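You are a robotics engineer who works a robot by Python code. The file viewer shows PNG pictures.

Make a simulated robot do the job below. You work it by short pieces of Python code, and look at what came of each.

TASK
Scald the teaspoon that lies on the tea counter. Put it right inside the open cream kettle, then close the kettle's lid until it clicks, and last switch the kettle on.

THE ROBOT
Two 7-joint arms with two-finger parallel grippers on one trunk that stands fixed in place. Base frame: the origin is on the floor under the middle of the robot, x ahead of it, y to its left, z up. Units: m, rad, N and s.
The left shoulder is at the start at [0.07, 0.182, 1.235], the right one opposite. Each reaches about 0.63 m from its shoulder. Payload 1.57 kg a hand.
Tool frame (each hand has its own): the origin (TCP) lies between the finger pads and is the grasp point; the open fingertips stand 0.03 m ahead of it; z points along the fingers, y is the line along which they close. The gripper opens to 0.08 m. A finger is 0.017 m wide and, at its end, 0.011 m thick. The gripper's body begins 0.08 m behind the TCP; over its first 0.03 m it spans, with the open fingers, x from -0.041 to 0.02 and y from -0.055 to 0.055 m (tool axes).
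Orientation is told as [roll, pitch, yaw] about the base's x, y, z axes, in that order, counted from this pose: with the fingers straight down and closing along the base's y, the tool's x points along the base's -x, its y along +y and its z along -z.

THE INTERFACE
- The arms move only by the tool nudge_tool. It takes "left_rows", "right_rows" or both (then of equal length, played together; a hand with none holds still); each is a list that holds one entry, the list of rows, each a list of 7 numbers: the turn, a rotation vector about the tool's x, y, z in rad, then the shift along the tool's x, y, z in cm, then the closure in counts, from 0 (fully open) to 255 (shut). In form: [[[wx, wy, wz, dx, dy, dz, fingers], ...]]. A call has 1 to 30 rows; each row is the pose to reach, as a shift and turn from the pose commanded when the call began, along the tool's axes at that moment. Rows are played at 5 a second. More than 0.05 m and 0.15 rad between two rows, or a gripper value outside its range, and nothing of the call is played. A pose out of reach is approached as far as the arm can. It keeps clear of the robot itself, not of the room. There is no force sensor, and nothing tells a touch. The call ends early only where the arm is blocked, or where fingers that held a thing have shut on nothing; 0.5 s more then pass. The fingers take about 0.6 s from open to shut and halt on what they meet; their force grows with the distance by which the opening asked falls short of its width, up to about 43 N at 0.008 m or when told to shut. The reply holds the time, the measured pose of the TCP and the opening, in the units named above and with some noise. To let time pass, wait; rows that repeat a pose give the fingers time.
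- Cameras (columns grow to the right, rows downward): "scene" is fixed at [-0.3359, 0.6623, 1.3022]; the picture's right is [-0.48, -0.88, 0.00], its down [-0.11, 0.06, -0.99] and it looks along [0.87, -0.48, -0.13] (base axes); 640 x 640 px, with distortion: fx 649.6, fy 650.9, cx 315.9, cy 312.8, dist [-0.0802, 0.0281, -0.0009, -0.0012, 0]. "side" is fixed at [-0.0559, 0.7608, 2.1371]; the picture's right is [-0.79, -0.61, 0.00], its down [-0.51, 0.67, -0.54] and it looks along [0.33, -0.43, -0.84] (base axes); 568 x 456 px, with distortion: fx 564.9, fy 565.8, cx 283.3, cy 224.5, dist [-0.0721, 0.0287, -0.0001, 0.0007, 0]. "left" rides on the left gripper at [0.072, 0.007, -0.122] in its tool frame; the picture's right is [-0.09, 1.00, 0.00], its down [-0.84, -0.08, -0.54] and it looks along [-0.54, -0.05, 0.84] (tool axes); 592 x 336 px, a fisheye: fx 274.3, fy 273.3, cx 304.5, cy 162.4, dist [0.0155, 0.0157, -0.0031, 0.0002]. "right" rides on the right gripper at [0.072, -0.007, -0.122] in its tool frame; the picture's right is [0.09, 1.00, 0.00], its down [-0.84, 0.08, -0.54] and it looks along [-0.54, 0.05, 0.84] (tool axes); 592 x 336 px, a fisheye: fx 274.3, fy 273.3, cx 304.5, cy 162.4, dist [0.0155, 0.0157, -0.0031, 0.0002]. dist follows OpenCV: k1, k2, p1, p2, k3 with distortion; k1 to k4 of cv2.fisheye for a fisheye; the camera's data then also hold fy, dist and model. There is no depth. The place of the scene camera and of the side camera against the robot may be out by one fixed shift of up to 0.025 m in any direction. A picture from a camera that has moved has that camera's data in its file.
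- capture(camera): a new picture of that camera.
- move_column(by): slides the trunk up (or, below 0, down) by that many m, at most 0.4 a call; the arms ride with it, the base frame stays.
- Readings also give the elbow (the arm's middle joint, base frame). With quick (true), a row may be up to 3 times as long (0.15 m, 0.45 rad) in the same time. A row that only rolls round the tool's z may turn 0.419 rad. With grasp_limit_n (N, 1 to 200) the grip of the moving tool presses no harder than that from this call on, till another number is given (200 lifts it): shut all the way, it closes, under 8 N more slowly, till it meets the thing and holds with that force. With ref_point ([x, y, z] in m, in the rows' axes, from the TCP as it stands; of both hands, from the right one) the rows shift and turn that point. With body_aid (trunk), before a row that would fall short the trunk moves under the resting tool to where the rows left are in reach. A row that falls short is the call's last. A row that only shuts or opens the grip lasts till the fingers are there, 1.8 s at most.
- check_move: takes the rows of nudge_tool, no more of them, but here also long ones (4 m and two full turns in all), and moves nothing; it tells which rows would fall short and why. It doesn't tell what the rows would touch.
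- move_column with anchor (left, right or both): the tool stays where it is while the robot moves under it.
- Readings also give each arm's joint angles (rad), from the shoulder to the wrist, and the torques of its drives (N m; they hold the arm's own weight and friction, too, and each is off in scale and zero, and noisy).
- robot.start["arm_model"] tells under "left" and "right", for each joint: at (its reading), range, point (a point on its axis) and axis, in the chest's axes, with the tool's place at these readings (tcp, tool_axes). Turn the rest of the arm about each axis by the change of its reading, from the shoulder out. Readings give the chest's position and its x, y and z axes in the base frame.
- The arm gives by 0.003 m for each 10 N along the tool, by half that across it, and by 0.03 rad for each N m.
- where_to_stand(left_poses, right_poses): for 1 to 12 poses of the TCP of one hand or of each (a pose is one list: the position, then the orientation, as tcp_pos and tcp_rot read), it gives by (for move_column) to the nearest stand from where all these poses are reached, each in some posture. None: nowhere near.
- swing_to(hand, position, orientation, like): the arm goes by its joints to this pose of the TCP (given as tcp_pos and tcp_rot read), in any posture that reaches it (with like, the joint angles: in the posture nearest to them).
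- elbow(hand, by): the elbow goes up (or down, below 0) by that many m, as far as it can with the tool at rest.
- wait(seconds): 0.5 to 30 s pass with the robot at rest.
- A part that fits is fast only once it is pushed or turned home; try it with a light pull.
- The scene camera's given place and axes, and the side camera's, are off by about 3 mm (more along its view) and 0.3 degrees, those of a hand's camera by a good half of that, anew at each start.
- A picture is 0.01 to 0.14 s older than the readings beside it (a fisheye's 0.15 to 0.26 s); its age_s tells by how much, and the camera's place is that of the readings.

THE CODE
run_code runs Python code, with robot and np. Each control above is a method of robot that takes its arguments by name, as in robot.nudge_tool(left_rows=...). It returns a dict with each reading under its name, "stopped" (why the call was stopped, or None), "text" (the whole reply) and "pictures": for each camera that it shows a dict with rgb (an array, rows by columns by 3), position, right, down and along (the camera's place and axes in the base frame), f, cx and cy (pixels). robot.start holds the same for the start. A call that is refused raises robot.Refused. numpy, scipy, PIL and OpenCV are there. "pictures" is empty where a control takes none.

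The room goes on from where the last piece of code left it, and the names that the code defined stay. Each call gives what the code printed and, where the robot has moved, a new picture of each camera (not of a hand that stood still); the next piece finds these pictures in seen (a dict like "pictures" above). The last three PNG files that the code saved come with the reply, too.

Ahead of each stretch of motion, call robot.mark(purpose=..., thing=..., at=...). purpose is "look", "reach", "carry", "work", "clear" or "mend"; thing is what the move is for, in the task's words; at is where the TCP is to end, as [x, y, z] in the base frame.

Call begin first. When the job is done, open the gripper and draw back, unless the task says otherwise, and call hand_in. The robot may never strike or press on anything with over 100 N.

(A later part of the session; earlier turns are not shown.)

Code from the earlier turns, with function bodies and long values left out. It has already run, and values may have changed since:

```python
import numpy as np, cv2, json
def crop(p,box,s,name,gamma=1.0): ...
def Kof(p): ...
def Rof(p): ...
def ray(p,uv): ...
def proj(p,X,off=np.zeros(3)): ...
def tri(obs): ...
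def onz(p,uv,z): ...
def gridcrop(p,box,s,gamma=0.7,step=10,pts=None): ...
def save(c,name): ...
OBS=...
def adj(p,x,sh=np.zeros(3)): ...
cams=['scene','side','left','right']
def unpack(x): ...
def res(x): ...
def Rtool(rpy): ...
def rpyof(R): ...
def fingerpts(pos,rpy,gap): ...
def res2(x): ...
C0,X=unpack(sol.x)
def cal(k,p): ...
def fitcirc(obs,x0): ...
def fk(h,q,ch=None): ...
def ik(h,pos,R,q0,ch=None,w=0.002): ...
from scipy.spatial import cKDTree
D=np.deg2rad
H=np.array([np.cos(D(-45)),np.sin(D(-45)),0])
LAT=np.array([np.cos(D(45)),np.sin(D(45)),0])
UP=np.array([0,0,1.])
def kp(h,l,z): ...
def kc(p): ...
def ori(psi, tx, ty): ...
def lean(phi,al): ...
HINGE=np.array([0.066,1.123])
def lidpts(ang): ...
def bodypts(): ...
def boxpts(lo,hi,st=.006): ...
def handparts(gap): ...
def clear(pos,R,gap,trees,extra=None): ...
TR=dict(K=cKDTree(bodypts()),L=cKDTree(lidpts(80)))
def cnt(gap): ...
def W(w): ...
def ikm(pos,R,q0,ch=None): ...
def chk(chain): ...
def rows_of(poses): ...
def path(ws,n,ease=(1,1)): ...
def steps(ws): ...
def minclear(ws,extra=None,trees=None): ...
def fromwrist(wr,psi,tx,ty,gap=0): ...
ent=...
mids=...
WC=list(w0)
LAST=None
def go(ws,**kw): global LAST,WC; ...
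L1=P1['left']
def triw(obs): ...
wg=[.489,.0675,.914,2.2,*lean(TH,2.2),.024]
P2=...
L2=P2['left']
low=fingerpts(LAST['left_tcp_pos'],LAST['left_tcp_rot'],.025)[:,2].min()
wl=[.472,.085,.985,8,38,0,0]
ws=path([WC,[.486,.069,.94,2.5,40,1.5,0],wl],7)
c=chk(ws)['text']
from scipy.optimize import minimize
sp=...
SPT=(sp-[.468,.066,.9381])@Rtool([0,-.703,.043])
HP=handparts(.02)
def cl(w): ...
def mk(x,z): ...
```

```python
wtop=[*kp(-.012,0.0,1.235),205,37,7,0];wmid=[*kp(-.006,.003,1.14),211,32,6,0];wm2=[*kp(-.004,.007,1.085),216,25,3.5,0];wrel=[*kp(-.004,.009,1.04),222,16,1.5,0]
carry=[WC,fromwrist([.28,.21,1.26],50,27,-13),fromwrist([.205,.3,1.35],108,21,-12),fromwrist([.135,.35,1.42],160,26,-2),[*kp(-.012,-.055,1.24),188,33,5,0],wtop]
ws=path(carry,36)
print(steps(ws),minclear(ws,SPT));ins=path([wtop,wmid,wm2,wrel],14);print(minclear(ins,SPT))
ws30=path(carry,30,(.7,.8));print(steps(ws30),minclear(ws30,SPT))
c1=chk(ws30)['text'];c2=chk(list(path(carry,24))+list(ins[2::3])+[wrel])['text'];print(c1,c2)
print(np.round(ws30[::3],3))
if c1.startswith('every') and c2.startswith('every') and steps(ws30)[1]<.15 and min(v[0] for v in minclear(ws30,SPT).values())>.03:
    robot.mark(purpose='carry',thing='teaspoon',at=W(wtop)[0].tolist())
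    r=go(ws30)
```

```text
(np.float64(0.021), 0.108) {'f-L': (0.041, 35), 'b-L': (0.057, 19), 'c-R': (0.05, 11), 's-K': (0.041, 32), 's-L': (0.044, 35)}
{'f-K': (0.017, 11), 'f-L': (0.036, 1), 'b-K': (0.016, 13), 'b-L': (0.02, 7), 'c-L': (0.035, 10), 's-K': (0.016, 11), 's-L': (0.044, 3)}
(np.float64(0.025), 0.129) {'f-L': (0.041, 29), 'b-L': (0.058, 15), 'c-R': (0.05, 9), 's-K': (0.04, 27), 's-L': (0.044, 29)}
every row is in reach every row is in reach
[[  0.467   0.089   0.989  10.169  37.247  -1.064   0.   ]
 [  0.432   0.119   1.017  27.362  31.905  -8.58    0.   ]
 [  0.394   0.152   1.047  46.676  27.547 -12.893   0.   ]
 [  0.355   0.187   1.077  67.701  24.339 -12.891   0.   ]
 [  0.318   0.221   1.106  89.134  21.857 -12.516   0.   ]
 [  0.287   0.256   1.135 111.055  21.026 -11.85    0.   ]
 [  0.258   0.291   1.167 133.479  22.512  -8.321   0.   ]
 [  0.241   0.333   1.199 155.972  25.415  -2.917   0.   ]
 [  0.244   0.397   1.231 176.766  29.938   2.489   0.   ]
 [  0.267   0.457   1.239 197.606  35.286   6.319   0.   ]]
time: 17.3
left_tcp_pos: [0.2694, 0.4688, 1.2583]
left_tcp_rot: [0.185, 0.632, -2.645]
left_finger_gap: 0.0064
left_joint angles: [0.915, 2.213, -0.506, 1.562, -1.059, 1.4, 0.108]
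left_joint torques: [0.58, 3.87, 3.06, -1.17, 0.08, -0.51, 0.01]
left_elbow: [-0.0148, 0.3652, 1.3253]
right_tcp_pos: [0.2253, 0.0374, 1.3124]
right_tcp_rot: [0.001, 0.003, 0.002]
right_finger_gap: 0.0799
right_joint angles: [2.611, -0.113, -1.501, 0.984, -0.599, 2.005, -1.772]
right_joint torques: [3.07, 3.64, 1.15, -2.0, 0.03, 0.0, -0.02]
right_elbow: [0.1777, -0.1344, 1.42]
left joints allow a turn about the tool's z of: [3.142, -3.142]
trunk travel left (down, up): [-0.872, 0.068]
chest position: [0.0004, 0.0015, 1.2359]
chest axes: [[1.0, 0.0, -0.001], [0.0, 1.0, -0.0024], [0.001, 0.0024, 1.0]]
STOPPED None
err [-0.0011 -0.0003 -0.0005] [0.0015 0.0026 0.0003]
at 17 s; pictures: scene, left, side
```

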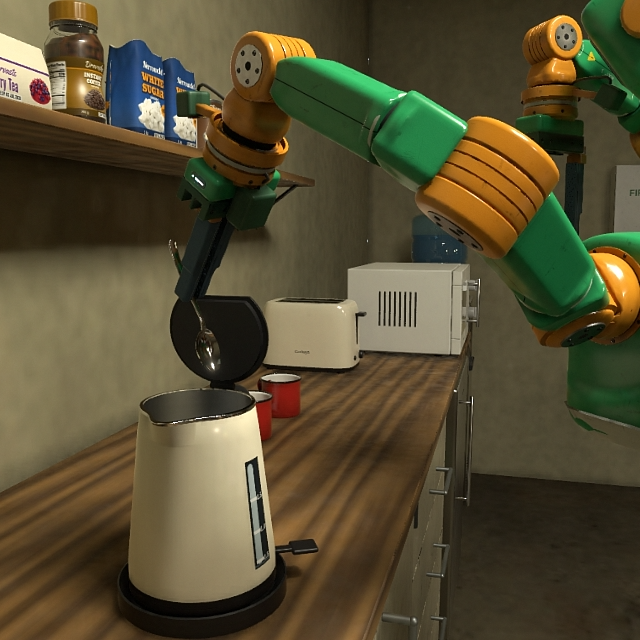

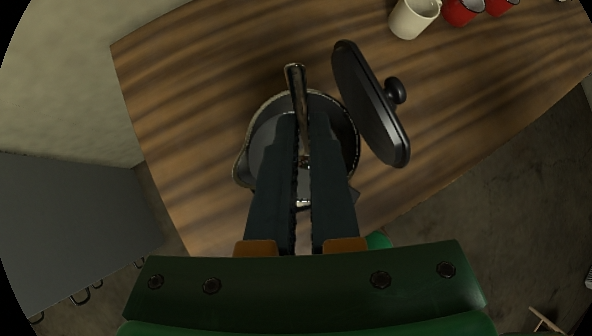

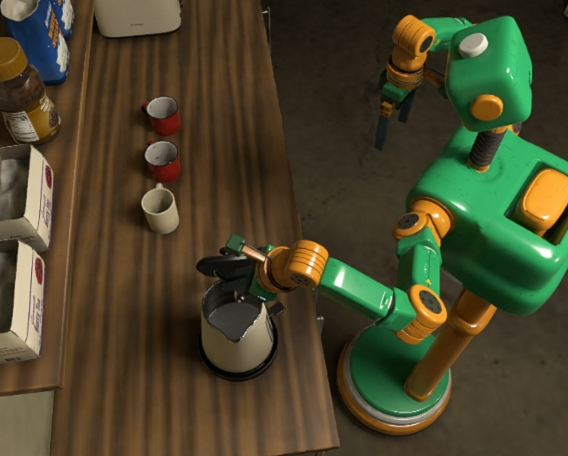

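```python
P5={k:cal(k,robot.capture(camera=k)['pictures'][k]) for k in cams}
t=np.linspace(0,2*np.pi,48);rimp=np.array([kp(.0595*np.cos(a),.0595*np.sin(a),1.119) for a in t])
def lidout(ang):
    u=np.array([-np.cos(D(ang)),np.sin(D(ang))]);n=np.array([np.sin(D(ang)),np.cos(D(ang))]);o=[]
    for a in t:
        q=HINGE+min(.066+.06*np.cos(a),.106)*u;o.append(kp(q[0],.06*np.sin(a),q[1]))
    q=HINGE+.075*u+.021*n
    return np.array(o+[kp(q[0],0,q[1])])
pm,Rm=np.array(LAST['left_tcp_pos']),Rtool(LAST['left_tcp_rot'])
corn=lambda lo,hi:boxpts(lo,hi,1)
hp=np.vstack([corn((-.041,-.055,-.11),(.02,.055,-.08)),corn((.03,-.02,-.165),(.1,.034,-.108)),SPT[::6]])@Rm.T+pm
M=np.vstack([rimp,lidout(80)])
save(gridcrop(P5['left'],(215,25,425,225),5,gamma=.5,pts=proj(P5['left'],M)),'a.png')
save(gridcrop(P5['scene'],(120,70,320,440),3,gamma=.6,step=20,pts=proj(P5['scene'],np.vstack([M,hp]))),'b.png')
save(gridcrop(P5['right'],(430,50,592,230),6,gamma=.5,pts=proj(P5['right'],M)),'c.png')
```

```text
at 17 s; pictures: a.png, b.png, c.png
```

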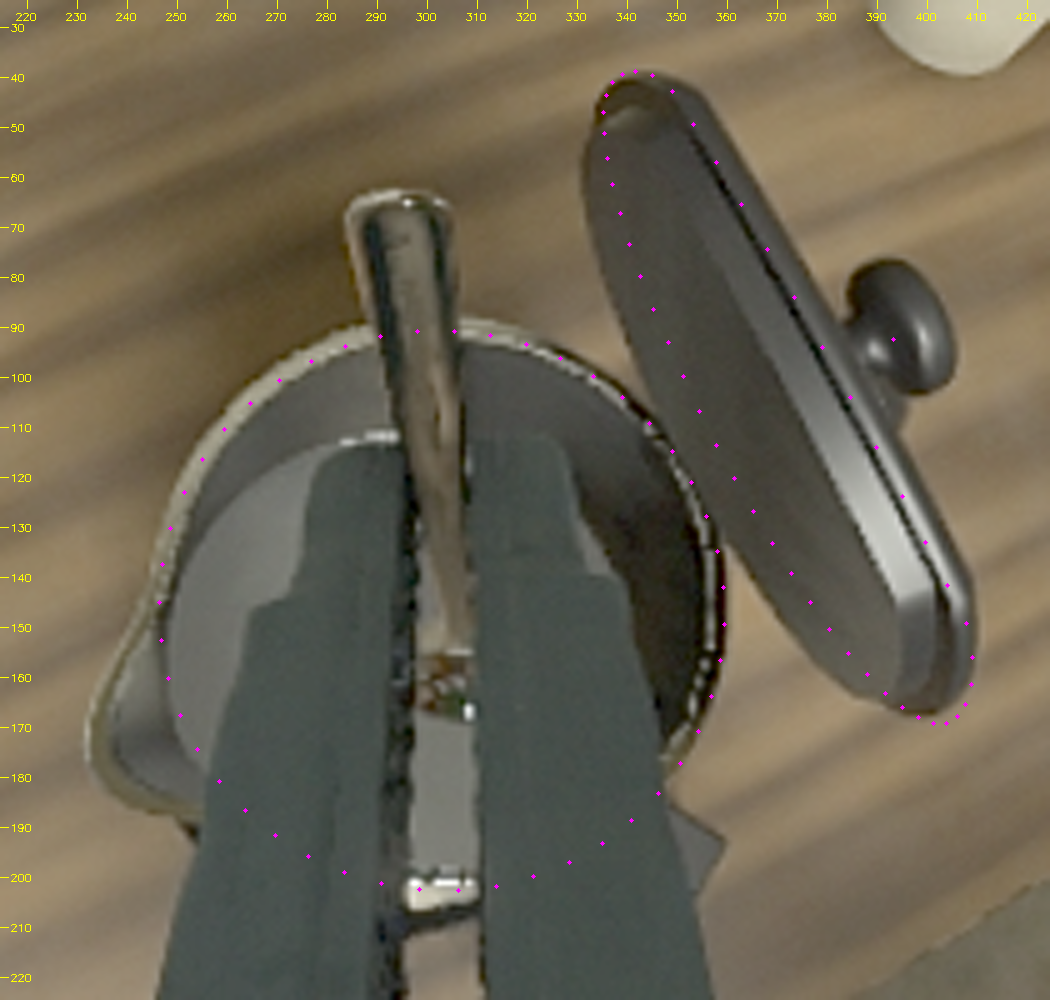

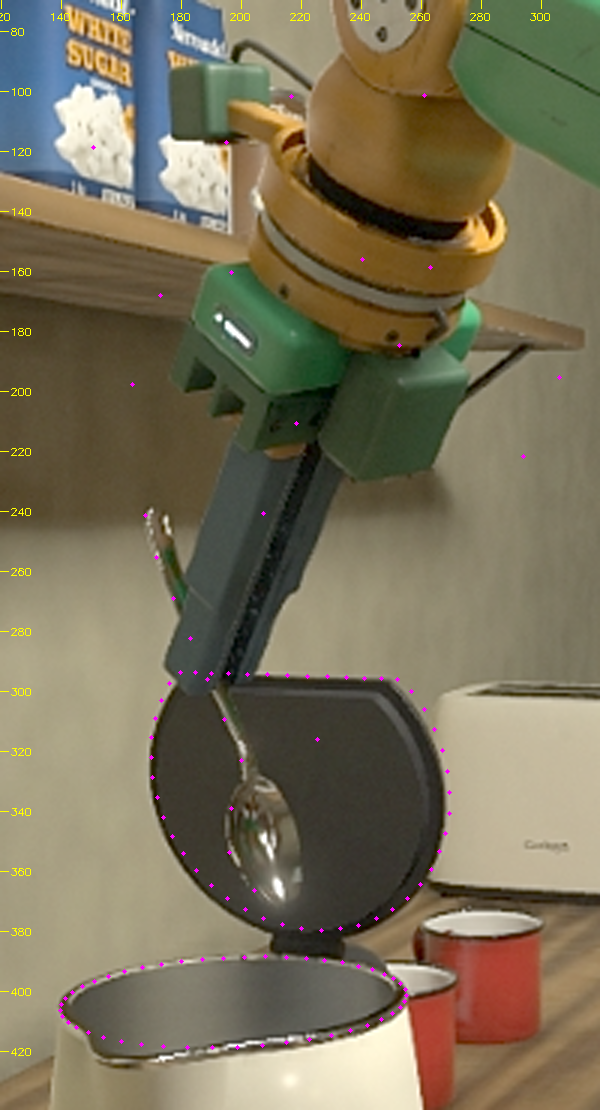

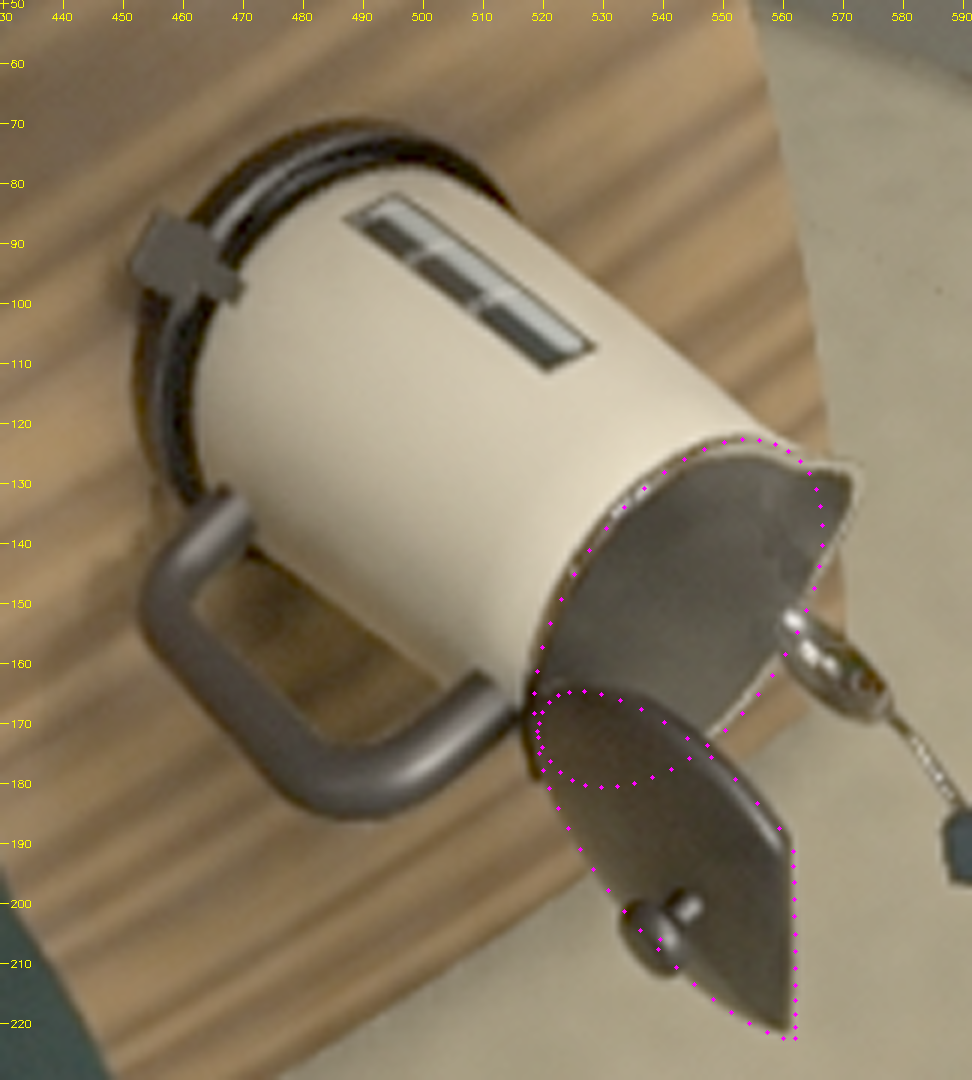

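```python
wrel=[*kp(-.005,.009,1.036),222,16,1.5,0]
ins=path([WC,wmid,wm2,wrel],14);print(minclear(ins,SPT),steps(ins))
c=chk(ins)['text'];print(c)
if c.startswith('every'):
    robot.mark(purpose='carry',thing='teaspoon',at=W(wrel)[0].tolist())
    r=go(ins)
    P6={k:cal(k,robot.capture(camera=k)['pictures'][k]) for k in cams}
    save(gridcrop(P6['left'],(150,0,450,280),3,gamma=.5,step=20),'a.png')
```

```text
{'f-K': (0.016, 11), 'f-L': (0.036, 1), 'b-K': (0.013, 13), 'b-L': (0.02, 7), 'c-K': (0.056, 13), 'c-L': (0.036, 10), 's-K': (0.017, 9), 's-L': (0.044, 3)} (np.float64(0.02), 0.054)
every row is in reach
time: 20.4
left_tcp_pos: [0.291, 0.4713, 1.0634]
left_tcp_rot: [0.173, 0.226, -2.388]
left_finger_gap: 0.0064
left_joint angles: [0.763, 1.915, -0.911, 1.599, -1.283, 1.166, 0.478]
left_joint torques: [2.53, 4.93, 3.21, -0.57, 0.02, -0.27, 0.01]
left_elbow: [0.0397, 0.3951, 1.2887]
right_tcp_pos: [0.2253, 0.0373, 1.3125]
right_tcp_rot: [0.001, 0.003, 0.002]
right_finger_gap: 0.0799
right_joint angles: [2.613, -0.112, -1.499, 0.988, -0.597, 2.004, -1.77]
right_joint torques: [3.32, 3.07, 1.19, -2.57, 0.02, 0.03, -0.03]
right_elbow: [0.1767, -0.1379, 1.4222]
left joints allow a turn about the tool's z of: [3.491, -3.665]
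trunk travel left (down, up): [-0.872, 0.068]
chest position: [0.0009, 0.0016, 1.2359]
chest axes: [[1.0, 0.0, -0.0014], [0.0, 1.0, -0.0025], [0.0014, 0.0025, 1.0]]
STOPPED None
err [-0.0006 -0.0018 -0.0014] [-0.0006 -0.0033  0.0008]
at 21 s; pictures: scene, left, side, a.png
```

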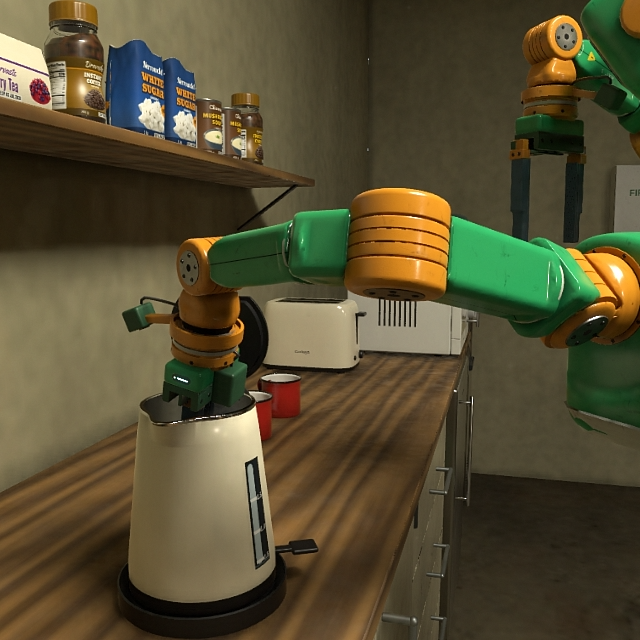

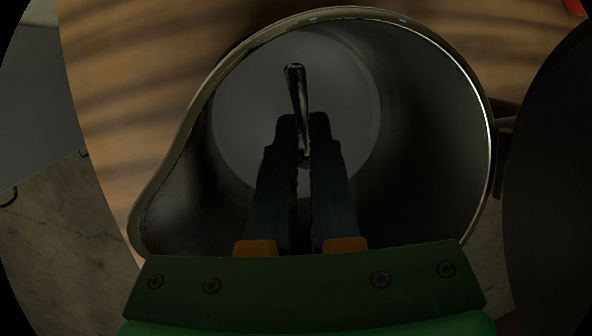

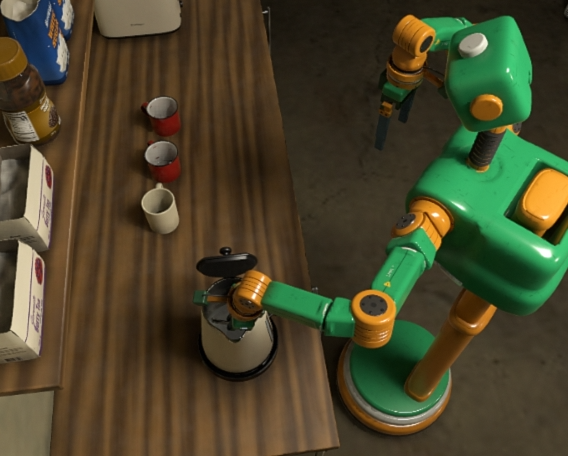

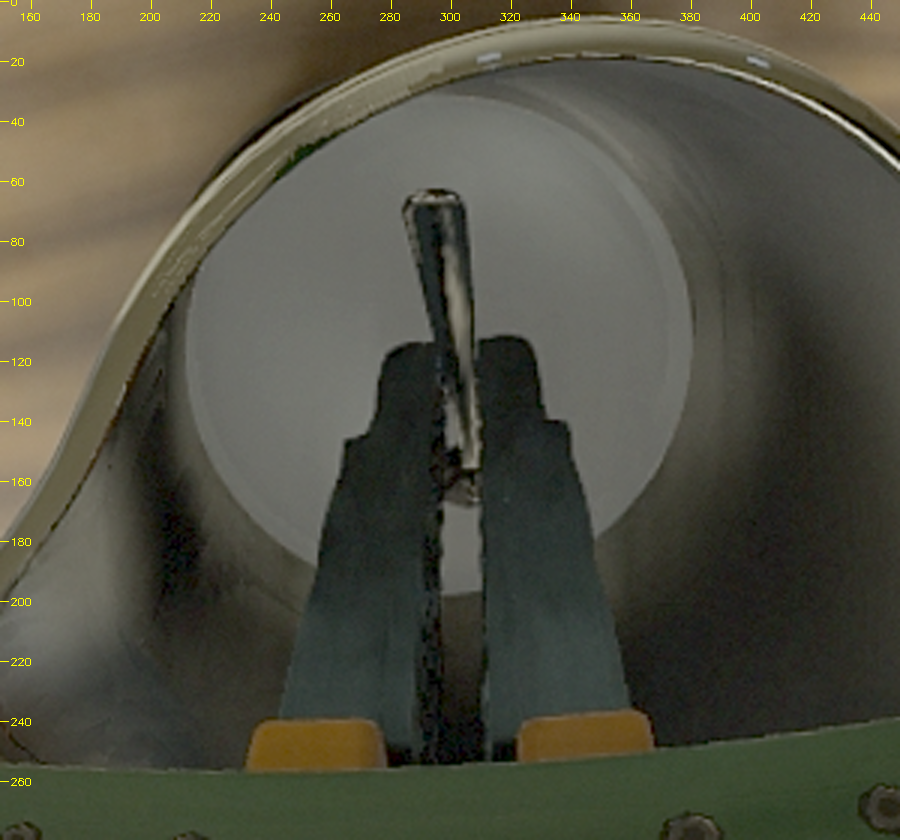

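```python
robot.mark(purpose='clear',thing='teaspoon',at=W(wrel)[0].tolist())
r=go([[*wrel[:6],.026]])
P7={k:cal(k,robot.capture(camera=k)['pictures'][k]) for k in ('left',)}
save(gridcrop(P7['left'],(150,0,450,280),3,gamma=.5,step=20),'a.png')
```

```text
time: 21.5
left_tcp_pos: [0.291, 0.4716, 1.0632]
left_tcp_rot: [0.173, 0.226, -2.39]
left_finger_gap: 0.0261
left_joint angles: [0.761, 1.913, -0.909, 1.595, -1.283, 1.168, 0.475]
left_joint torques: [2.47, 4.86, 3.02, -0.56, 0.08, -0.3, -0.02]
left_elbow: [0.0397, 0.3951, 1.2887]
right_tcp_pos: [0.2254, 0.0374, 1.3124]
right_tcp_rot: [0.001, 0.003, 0.002]
right_finger_gap: 0.0799
right_joint angles: [2.613, -0.112, -1.501, 0.986, -0.597, 2.004, -1.772]
right_joint torques: [3.23, 3.18, 1.22, -2.16, 0.06, 0.01, 0.0]
right_elbow: [0.176, -0.1356, 1.422]
left joints allow a turn about the tool's z of: [3.491, -3.665]
trunk travel left (down, up): [-0.872, 0.068]
chest position: [0.0008, 0.0016, 1.2359]
chest axes: [[1.0, 0.0, -0.0014], [0.0, 1.0, -0.0025], [0.0014, 0.0025, 1.0]]
STOPPED None
err [-0.0006 -0.0015 -0.0016] [-0.0006 -0.0033 -0.0012]
at 21 s; pictures: scene, left, side, a.png
```

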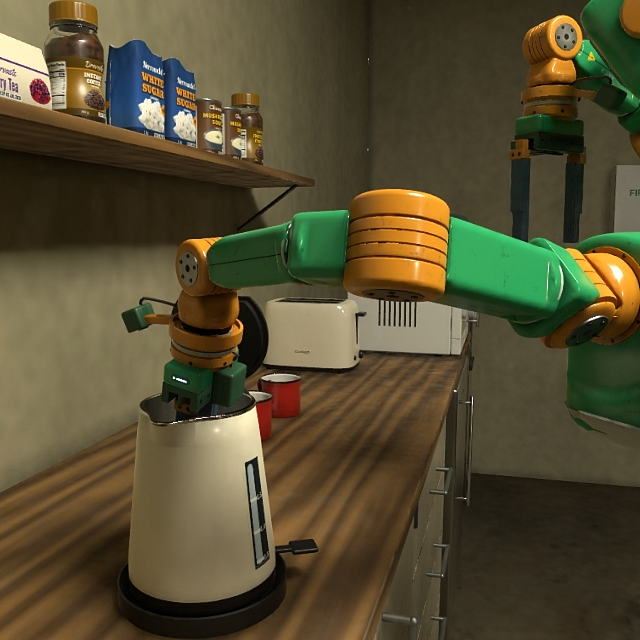

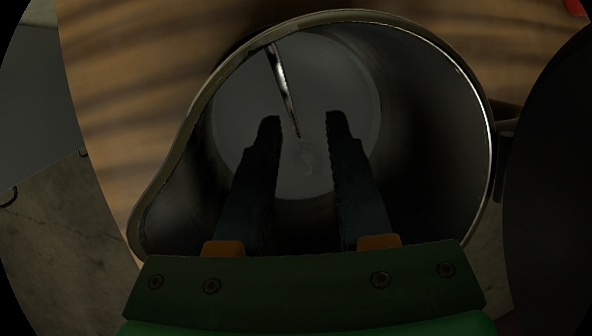

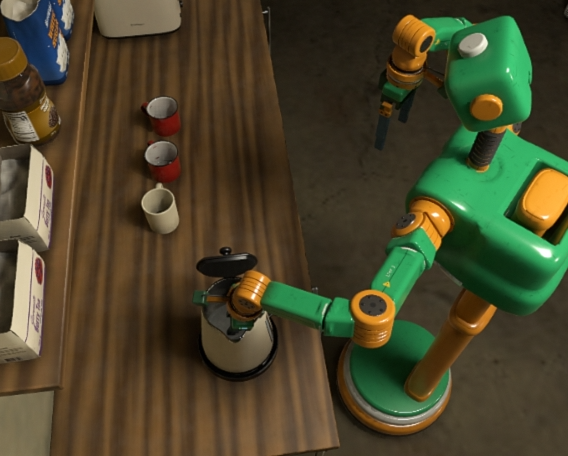

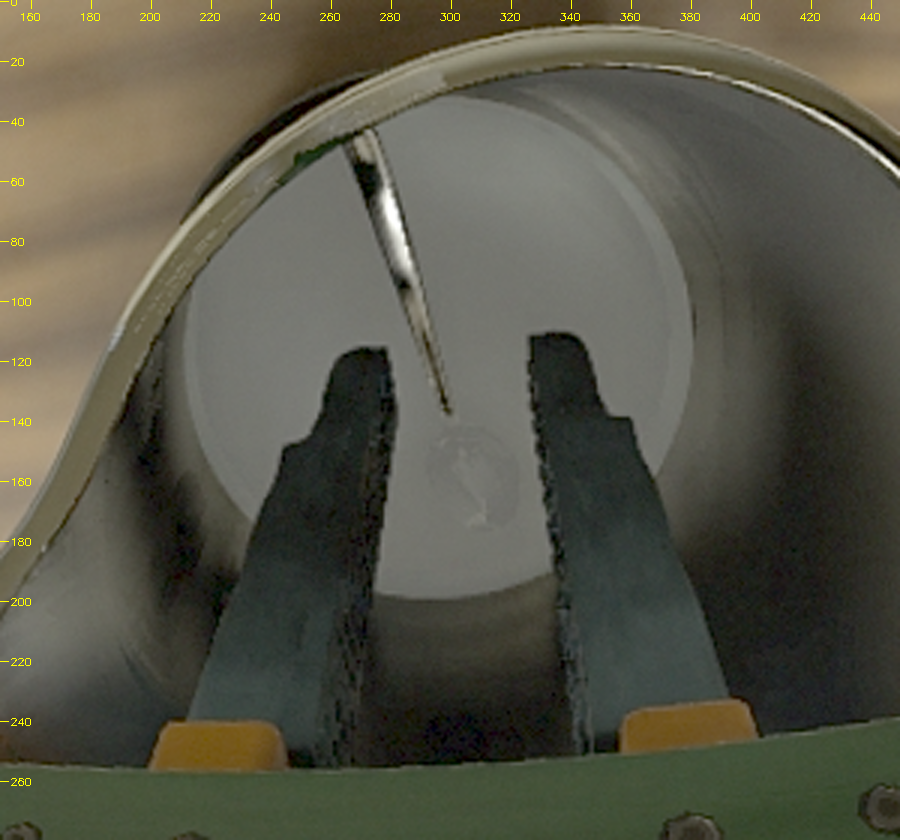

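```python
TIPC=np.array([[x,y,0] for x in(-.0078,.0078) for y in(-.0095,.0095)])
def lidw(ang,off=0,s=.078,l=-.031,ttop=.006):
    f=np.clip(ang/80,0,1);o=[225,7+f*7,7+f*14]
    u=-np.cos(D(ang))*H+np.sin(D(ang))*UP;n=np.sin(D(ang))*H+np.cos(D(ang))*UP
    sup=(-(TIPC@ori(*o).T)@n).max()
    return [*(kp(HINGE[0],l,HINGE[1])+s*u+(ttop+sup+off)*n),*o,0]
wb=lidw(80,.014)
wout=[*kp(-.004,-.006,1.14),220,21,5,.018]
out=[WC,[*kp(-.006,.002,1.09),221,19,3,.026],wout,[*kp(.008,-.04,1.208),221,21,10,.006],[*kp(.045,-.062,1.243),223,18,16,0],[*kp(.08,-.047,1.228),225,15,20,0],wb]
ws=path(out,20);print(minclear(ws),steps(ws),kc(wb[:3]))
arc=[lidw(a) for a in (80,60,40,20,0)]
for a,w in zip((80,60,40,20,0),arc): print(a,kc(w[:3]),minclear([w],trees=dict(K=TR['K'],L=cKDTree(lidpts(a)))))
c=chk(list(ws)+arc)['text'];print(c)
if c.startswith('every') and min(v[0] for v in minclear(ws).values())>.009:
    robot.mark(purpose='reach',thing="kettle's lid",at=W(wb)[0].tolist())
    r=go(ws)
    P8={k:cal(k,robot.capture(camera=k)['pictures'][k]) for k in cams}
    save(gridcrop(P8['left'],(150,0,400,230),4,gamma=.5,step=20),'a.png')
    save(gridcrop(P8['right'],(430,90,592,270),6,gamma=.5),'b.png')
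```

```text
{'f-K': (0.012, 0), 'f-L': (0.01, 11), 'b-K': (0.018, 0), 'b-L': (0.013, 4), 'c-L': (0.036, 2)} (np.float64(0.019), 0.04) [ 0.0819 -0.031   1.205 ]
80 [ 0.0681 -0.031   1.2026] {'f-L': (0.001, 0)}
60 [ 0.0403 -0.031   1.1982] {'f-L': (0.001, 0)}
40 [ 0.015  -0.031   1.1836] {'f-L': (0.002, 0)}
20 [-0.0036 -0.031   1.1598] {'f-K': (0.043, 0), 'f-L': (0.001, 0)}
0 [-0.012  -0.031   1.1303] {'f-K': (0.017, 0), 'f-L': (0.001, 0)}
every row is in reach
time: 25.9
left_tcp_pos: [0.3258, 0.3714, 1.2312]
left_tcp_rot: [-0.089, 0.428, -2.375]
left_finger_gap: 0.0
left_joint angles: [0.079, 2.299, 0.234, 1.782, -1.211, 1.55, 1.084]
left_joint torques: [3.47, 3.75, 2.38, -1.87, -0.46, -0.13, 0.01]
left_elbow: [0.085, 0.3421, 1.3823]
right_tcp_pos: [0.2253, 0.037, 1.3124]
right_tcp_rot: [0.001, 0.003, 0.002]
right_finger_gap: 0.0799
right_joint angles: [2.613, -0.115, -1.499, 0.984, -0.597, 2.005, -1.77]
right_joint torques: [2.84, 2.82, 1.07, -2.58, 0.02, 0.06, -0.08]
right_elbow: [0.176, -0.1356, 1.422]
left joints allow a turn about the tool's z of: [4.014, -1.92]
trunk travel left (down, up): [-0.872, 0.068]
chest position: [0.0014, 0.0018, 1.2357]
chest axes: [[1.0, 0.0, -0.0015], [0.0, 1.0, -0.0018], [0.0015, 0.0018, 1.0]]
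STOPPED None
err [-0.0001 -0.0021 -0.0009] [-0.0044  0.0004  0.0001]
at 26 s; pictures: scene, left, side, a.png, b.png
```

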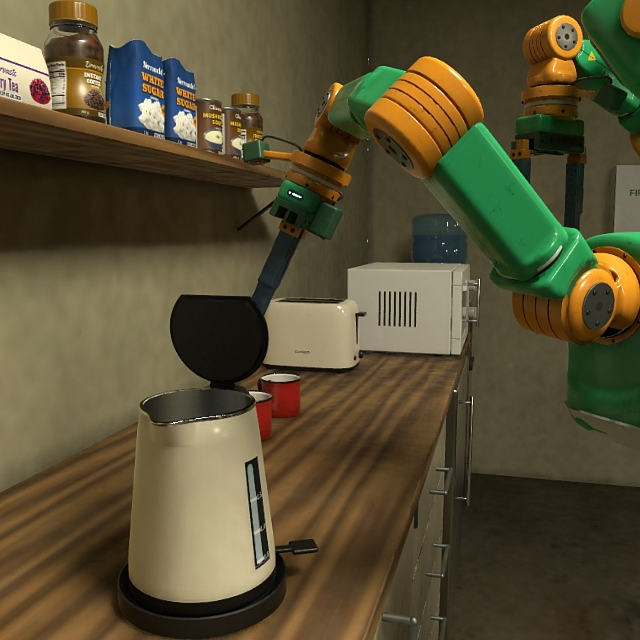

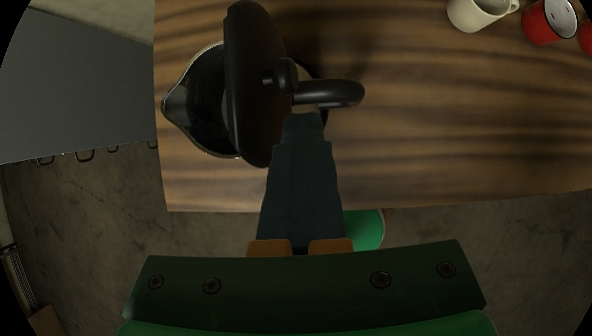

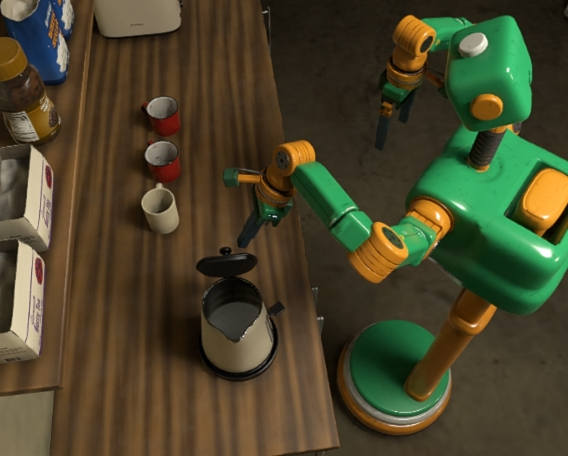

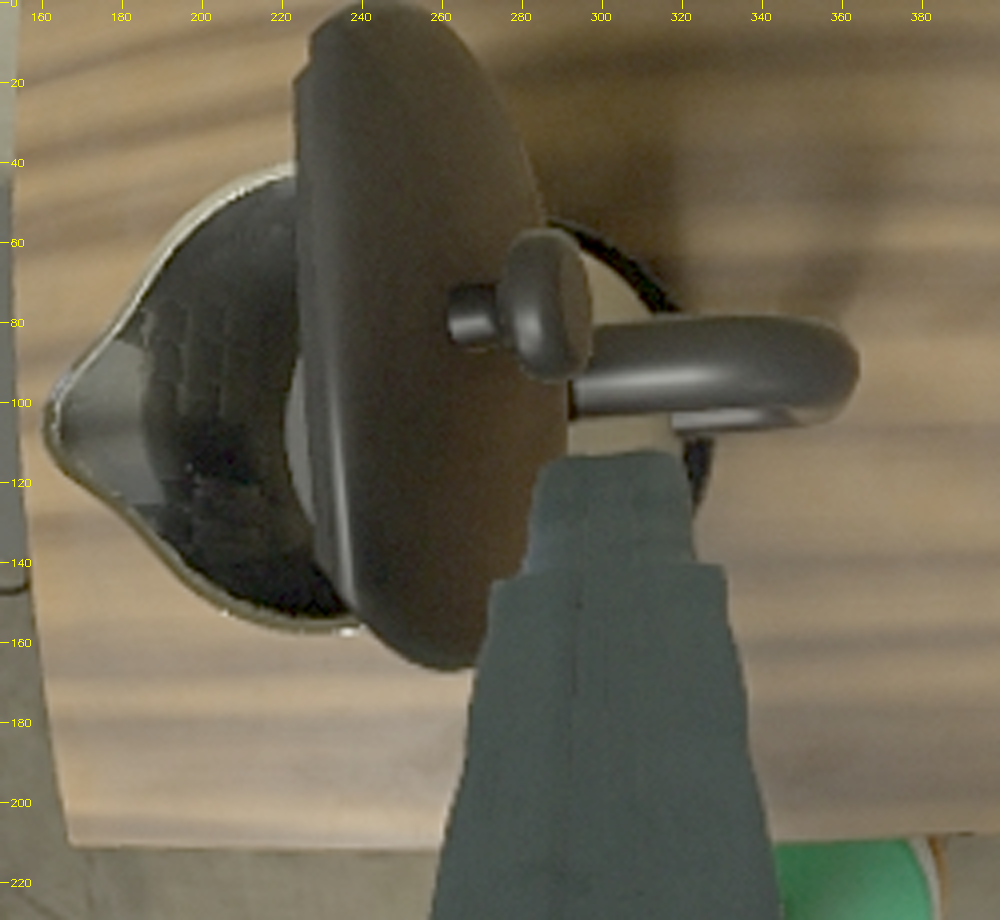

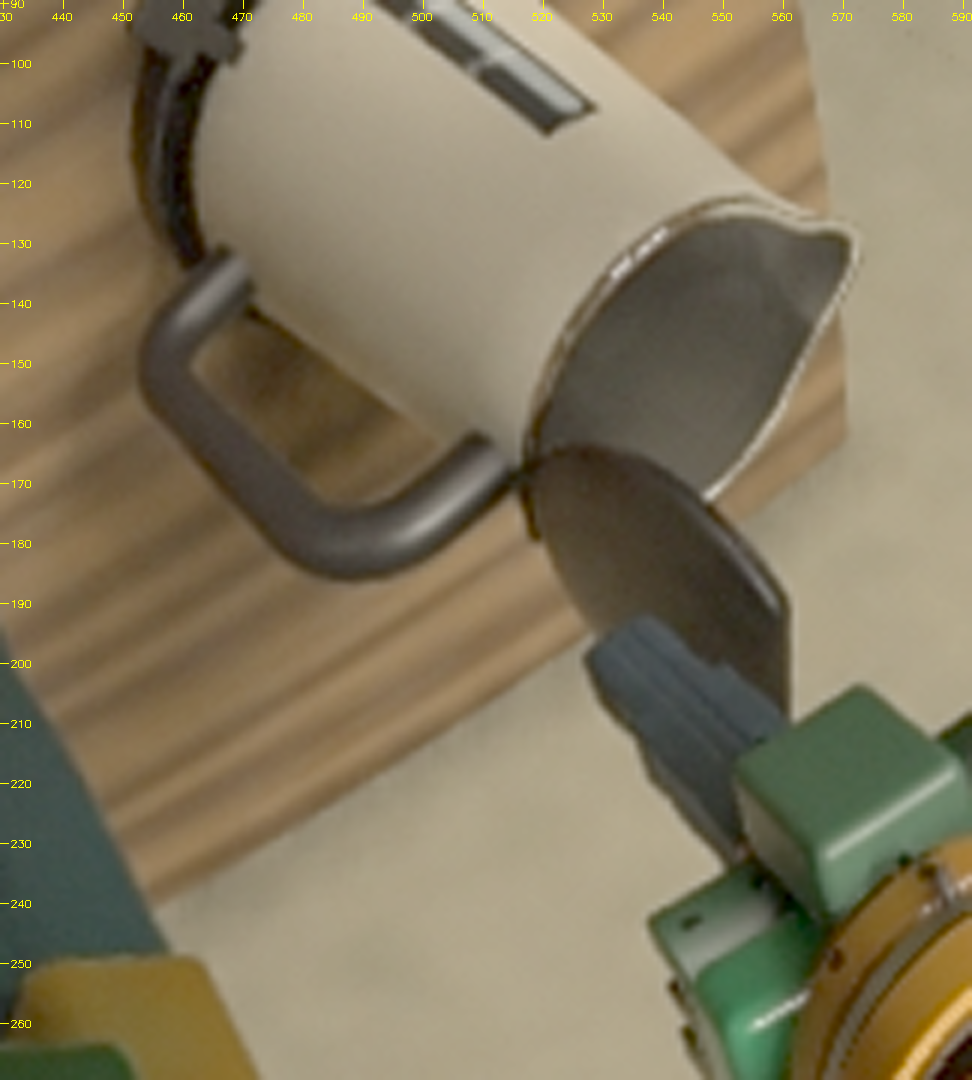

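```python
u=-np.cos(D(80))*H+np.sin(D(80))*UP;n=np.sin(D(80))*H+np.cos(D(80))*UP;hg=kp(HINGE[0],0,HINGE[1])
for nm,ob in dict(stem=[(P8['left'],(264,78)),(P5['right'],(545,199.5))],knob=[(P8['left'],(285.5,76)),(P5['right'],(538,205.8)),(P5['left'],(395,90)),(C0['side'],(225.2,250.5))]).items():
    X,e=triw(ob);print(nm,X,e,'s,t,l',(X-hg)@u,(X-hg)@n,(X-hg)@LAT)
arc=path([WC]+[lidw(a,l=-.029) for a in np.linspace(79,0,17)],20,(1,1.6))
c=chk(arc)['text'];print(c,steps(arc))
if c.startswith('every'):
    robot.mark(purpose='work',thing="kettle's lid",at=W(arc[-1])[0].tolist())
    r=go(arc)
    P9={k:cal(k,robot.capture(camera=k)['pictures'][k]) for k in cams}
    save(gridcrop(P9['scene'],(125,340,285,440),7,gamma=.6),'a.png')
    save(gridcrop(P9['right'],(470,90,592,210),7,gamma=.5),'b.png')
```

```text
stem [0.3405 0.4251 1.1947] [array([-0.,  0.]), array([-0.,  0.])] s,t,l 0.07191058071210861 0.004813302592514474 0.0032706628965888957
knob [0.3508 0.4119 1.1996] [array([2. , 1.4]), array([0.7, 0.8]), array([-1.8,  0.9]), array([-1.1, -0.7])] s,t,l 0.07393598111390469 0.022084258071313367 0.0011656936015623073
every row is in reach (np.float64(0.009), 0.019)
time: 30.3
left_tcp_pos: [0.2634, 0.4464, 1.1603]
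left_tcp_rot: [0.003, 0.174, -2.358]
left_finger_gap: 0.0
left_joint angles: [0.593, 1.972, -0.349, 1.649, -1.325, 1.676, 0.702]
left_joint torques: [1.69, 4.28, 1.86, -0.55, -0.04, 0.05, 0.01]
left_elbow: [0.043, 0.3851, 1.3137]
right_tcp_pos: [0.2263, 0.0358, 1.3134]
right_tcp_rot: [0.003, 0.003, 0.002]
right_finger_gap: 0.0799
right_joint angles: [2.611, -0.113, -1.501, 0.984, -0.599, 2.004, -1.772]
right_joint torques: [3.08, 2.66, 1.2, -2.47, 0.04, 0.03, -0.05]
right_elbow: [0.176, -0.1356, 1.422]
left joints allow a turn about the tool's z of: [3.665, -2.618]
trunk travel left (down, up): [-0.872, 0.068]
chest position: [0.0016, 0.0014, 1.2372]
chest axes: [[1.0, 0.0, -0.0011], [0.0, 1.0, -0.0015], [0.0011, 0.0015, 1.0]]
STOPPED None
err [-0.001  -0.0019  0.0004] [-0.0012 -0.003  -0.0023]
at 30 s; pictures: scene, left, side, a.png, b.png
```

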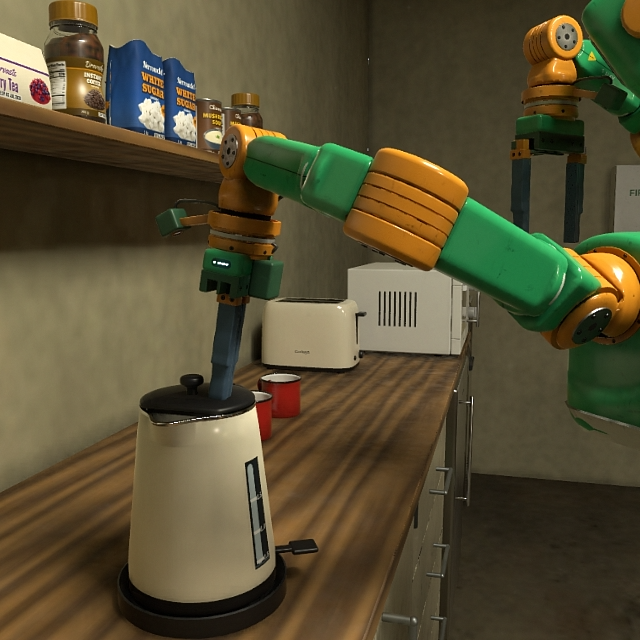

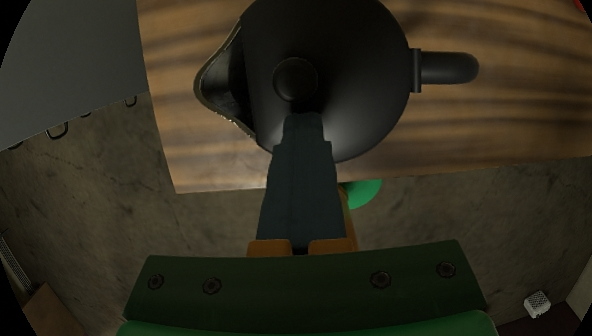

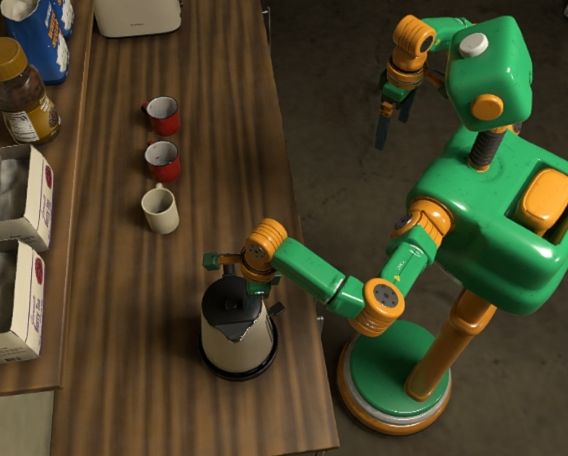

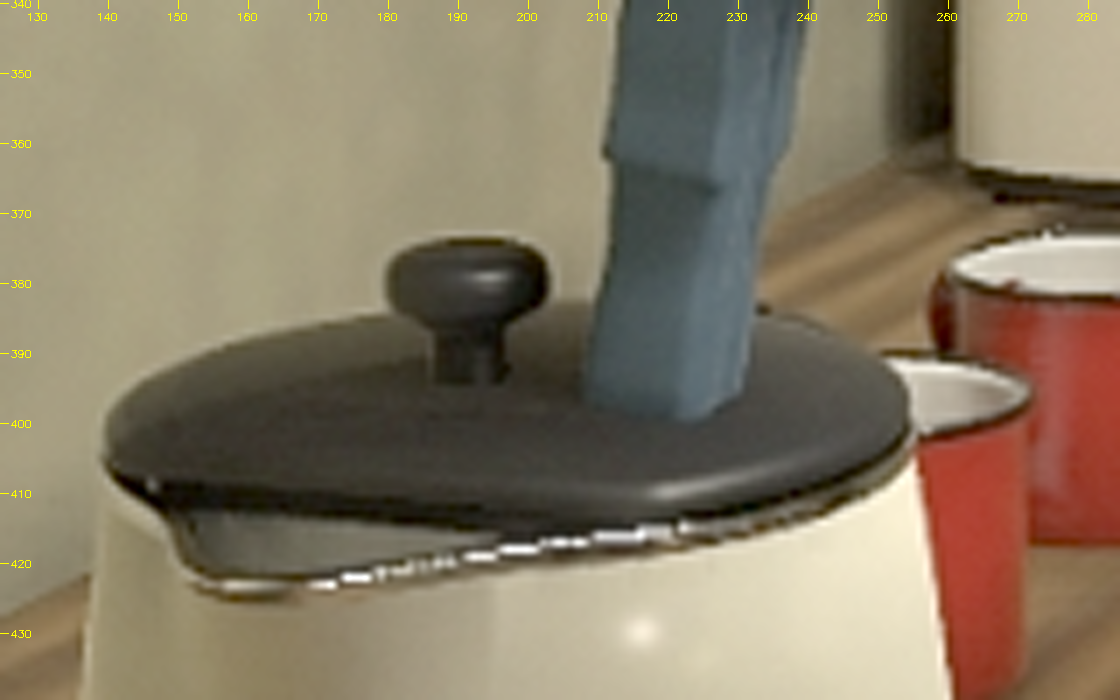

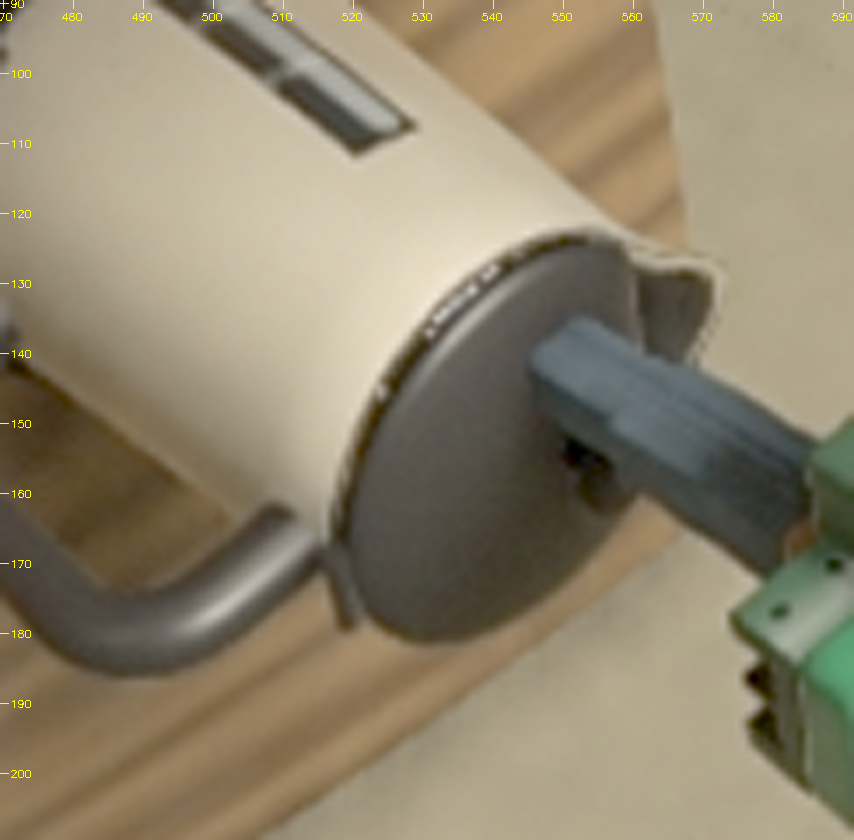

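```python
wl0=list(WC)
pr=[[wl0[0],wl0[1],wl0[2]-d,*wl0[3:]] for d in(.002,.004,.005)]
robot.mark(purpose='work',thing="kettle's lid",at=W(pr[-1])[0].tolist())
r=go(pr)
P10={k:cal(k,robot.capture(camera=k)['pictures'][k]) for k in cams}
save(np.vstack([gridcrop(P9['scene'],(125,360,285,435),7,gamma=.6),gridcrop(P10['scene'],(125,360,285,435),7,gamma=.6)]),'a.png')
```

```text
time: 31.0
left_tcp_pos: [0.2631, 0.4462, 1.1601]
left_tcp_rot: [0.004, 0.181, -2.355]
left_finger_gap: 0.0
left_joint angles: [0.606, 1.974, -0.367, 1.651, -1.326, 1.665, 0.698]
left_joint torques: [-0.82, 1.42, -0.9, 0.28, 0.71, 0.77, -0.04]
left_elbow: [0.0451, 0.3866, 1.3122]
right_tcp_pos: [0.2257, 0.035, 1.3135]
right_tcp_rot: [0.003, 0.003, 0.002]
right_finger_gap: 0.0799
right_joint angles: [2.611, -0.119, -1.501, 0.981, -0.599, 2.004, -1.772]
right_joint torques: [2.89, 2.74, 1.14, -2.5, 0.05, -0.02, -0.02]
right_elbow: [0.1772, -0.1345, 1.4226]
left joints allow a turn about the tool's z of: [3.665, -2.618]
trunk travel left (down, up): [-0.872, 0.068]
chest position: [0.0007, -0.0001, 1.2354]
chest axes: [[1.0, -0.0001, -0.0007], [0.0001, 1.0, -0.0001], [0.0007, 0.0001, 1.0]]
STOPPED None
err [-0.0013 -0.0021  0.0052] [ 0.003  -0.0086  0.0005]
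at 31 s; pictures: scene, side, a.png
```

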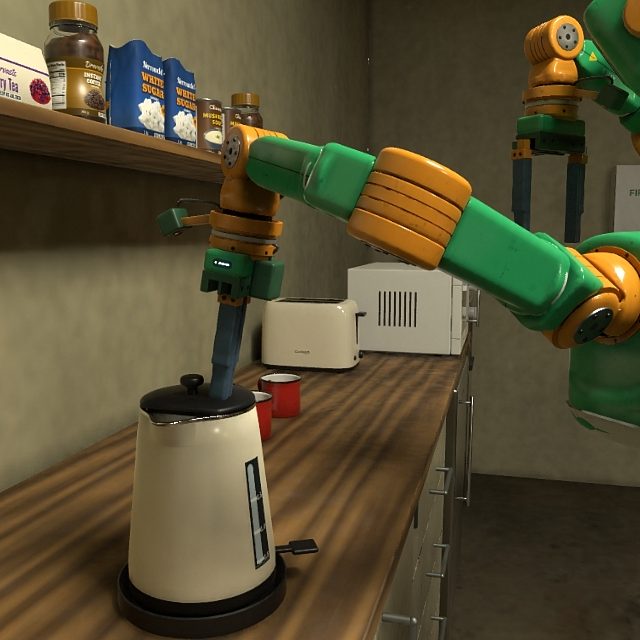

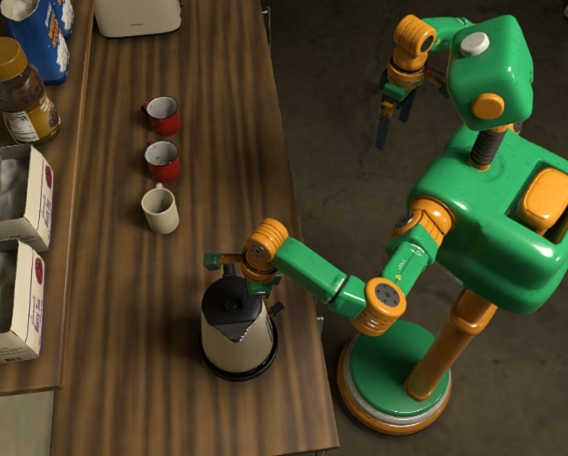

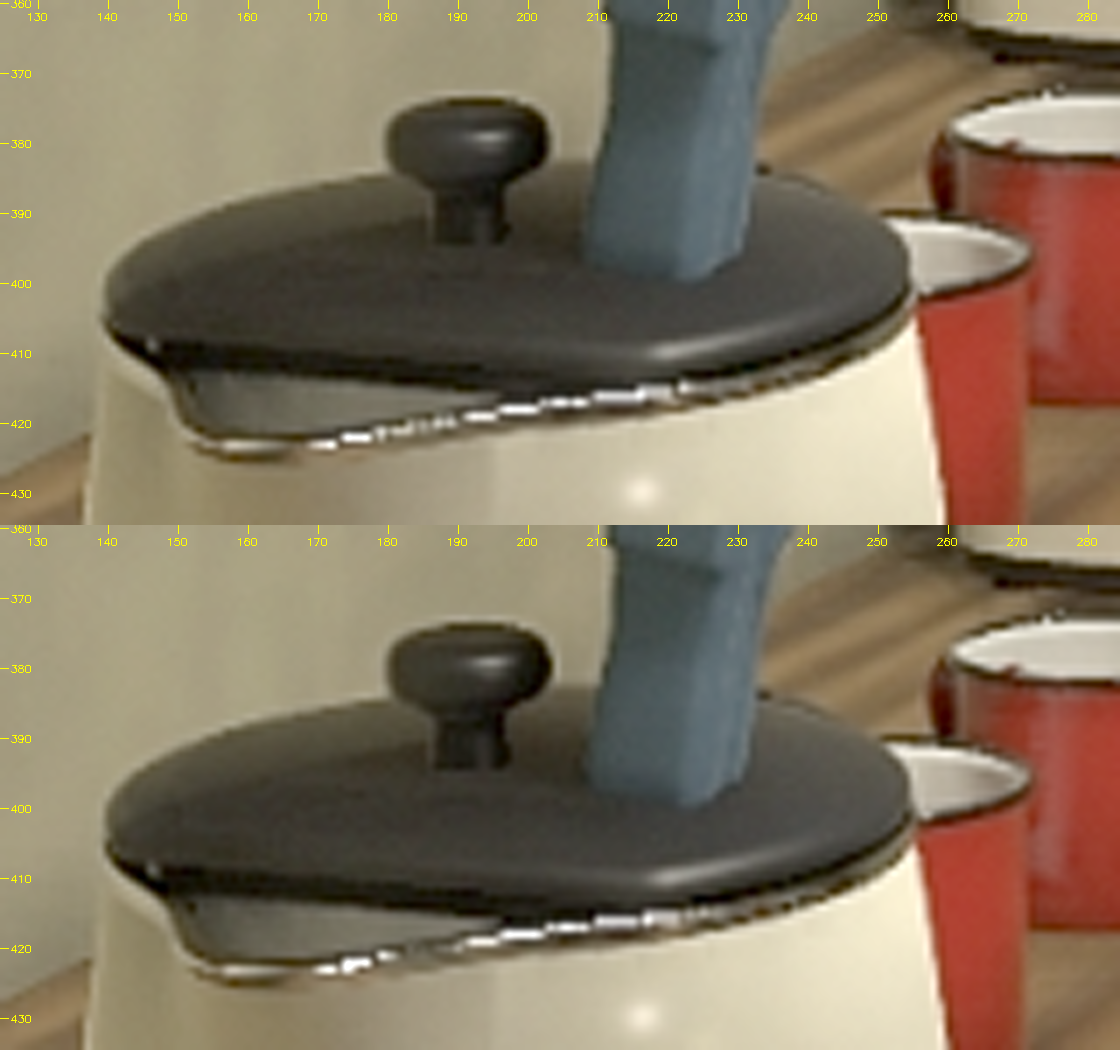

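```python
X,e=triw([(P9['scene'],(191.5,379.7)),(P9['left'],(295.5,79.5))]);print('knob',kc(X),e)
save(gridcrop(P10['right'],(500,110,580,190),11,gamma=.5,pts=proj(P10['right'],rimp)),'a.png')
save(gridcrop(P9['left'],(180,0,490,180),4,gamma=.5,step=20,pts=proj(P9['left'],lidout(0))),'b.png')
print('hinge',kc(triw([(P9['left'],(416.5,92)),(P9['right'],(517.3,167.5))])[0]),kc(triw([(P9['left'],(416.5,92)),(C0['scene'],(234,385.5))])[0]))
print('flat corner',kc(triw([(P9['left'],(240,17)),(P9['scene'],(146,408))])[0]),kc(triw([(P9['left'],(256.5,145)),(P9['scene'],(220,413))])[0]))
# paddle
for uv in [(289,541.5),(312.5,538.7),(317.5,547.5),(293,551)]: print(uv,onz(C0['scene'],uv,.946))
for a,b in [((289,541.5),(269.7,308)),((312.5,538.7),(278.7,301)),((317.5,547.5),(284.6,307.5)),((293,551),(275.3,315))]: print(triw([(C0['scene'],a),(C0['side'],b)]))
print(triw([(C0['scene'],(312.5,538.7)),(C0['side'],(278.7,301)),(P5['left'],(360,192.7))]))
```

```text
knob [-0.0125  0.0007  1.146 ] [array([-0.3,  0. ]), array([0.1, 0.2])]
hinge [ 0.0626 -0.0141  1.1227] [ 0.0633 -0.0136  1.1232]
flat corner [-0.043   0.0405  1.1219] [-0.0436 -0.0427  1.1227]
(289, 541.5) [0.2825 0.3658 0.946 ]
(312.5, 538.7) [0.2756 0.339  0.946 ]
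(317.5, 547.5) [0.2544 0.3442 0.946 ]
(293, 551) [0.2604 0.3719 0.946 ]
(array([0.28  , 0.3671, 0.9474]), [array([-0.1,  0. ]), array([ 0.1, -0. ])])
(array([0.2744, 0.34  , 0.9467]), [array([-0.2,  0.1]), array([ 0.3, -0.2])])
(array([0.2539, 0.3446, 0.9463]), [array([-0.2,  0. ]), array([ 0.2, -0.1])])
(array([0.2595, 0.3725, 0.9465]), [array([-0.1,  0. ]), array([ 0.1, -0.1])])
(array([0.2772, 0.3393, 0.9448]), [array([-0.9,  0.4]), array([-0.5, -0.7]), array([0.2, 0.4])])
at 31 s; pictures: a.png, b.png
```

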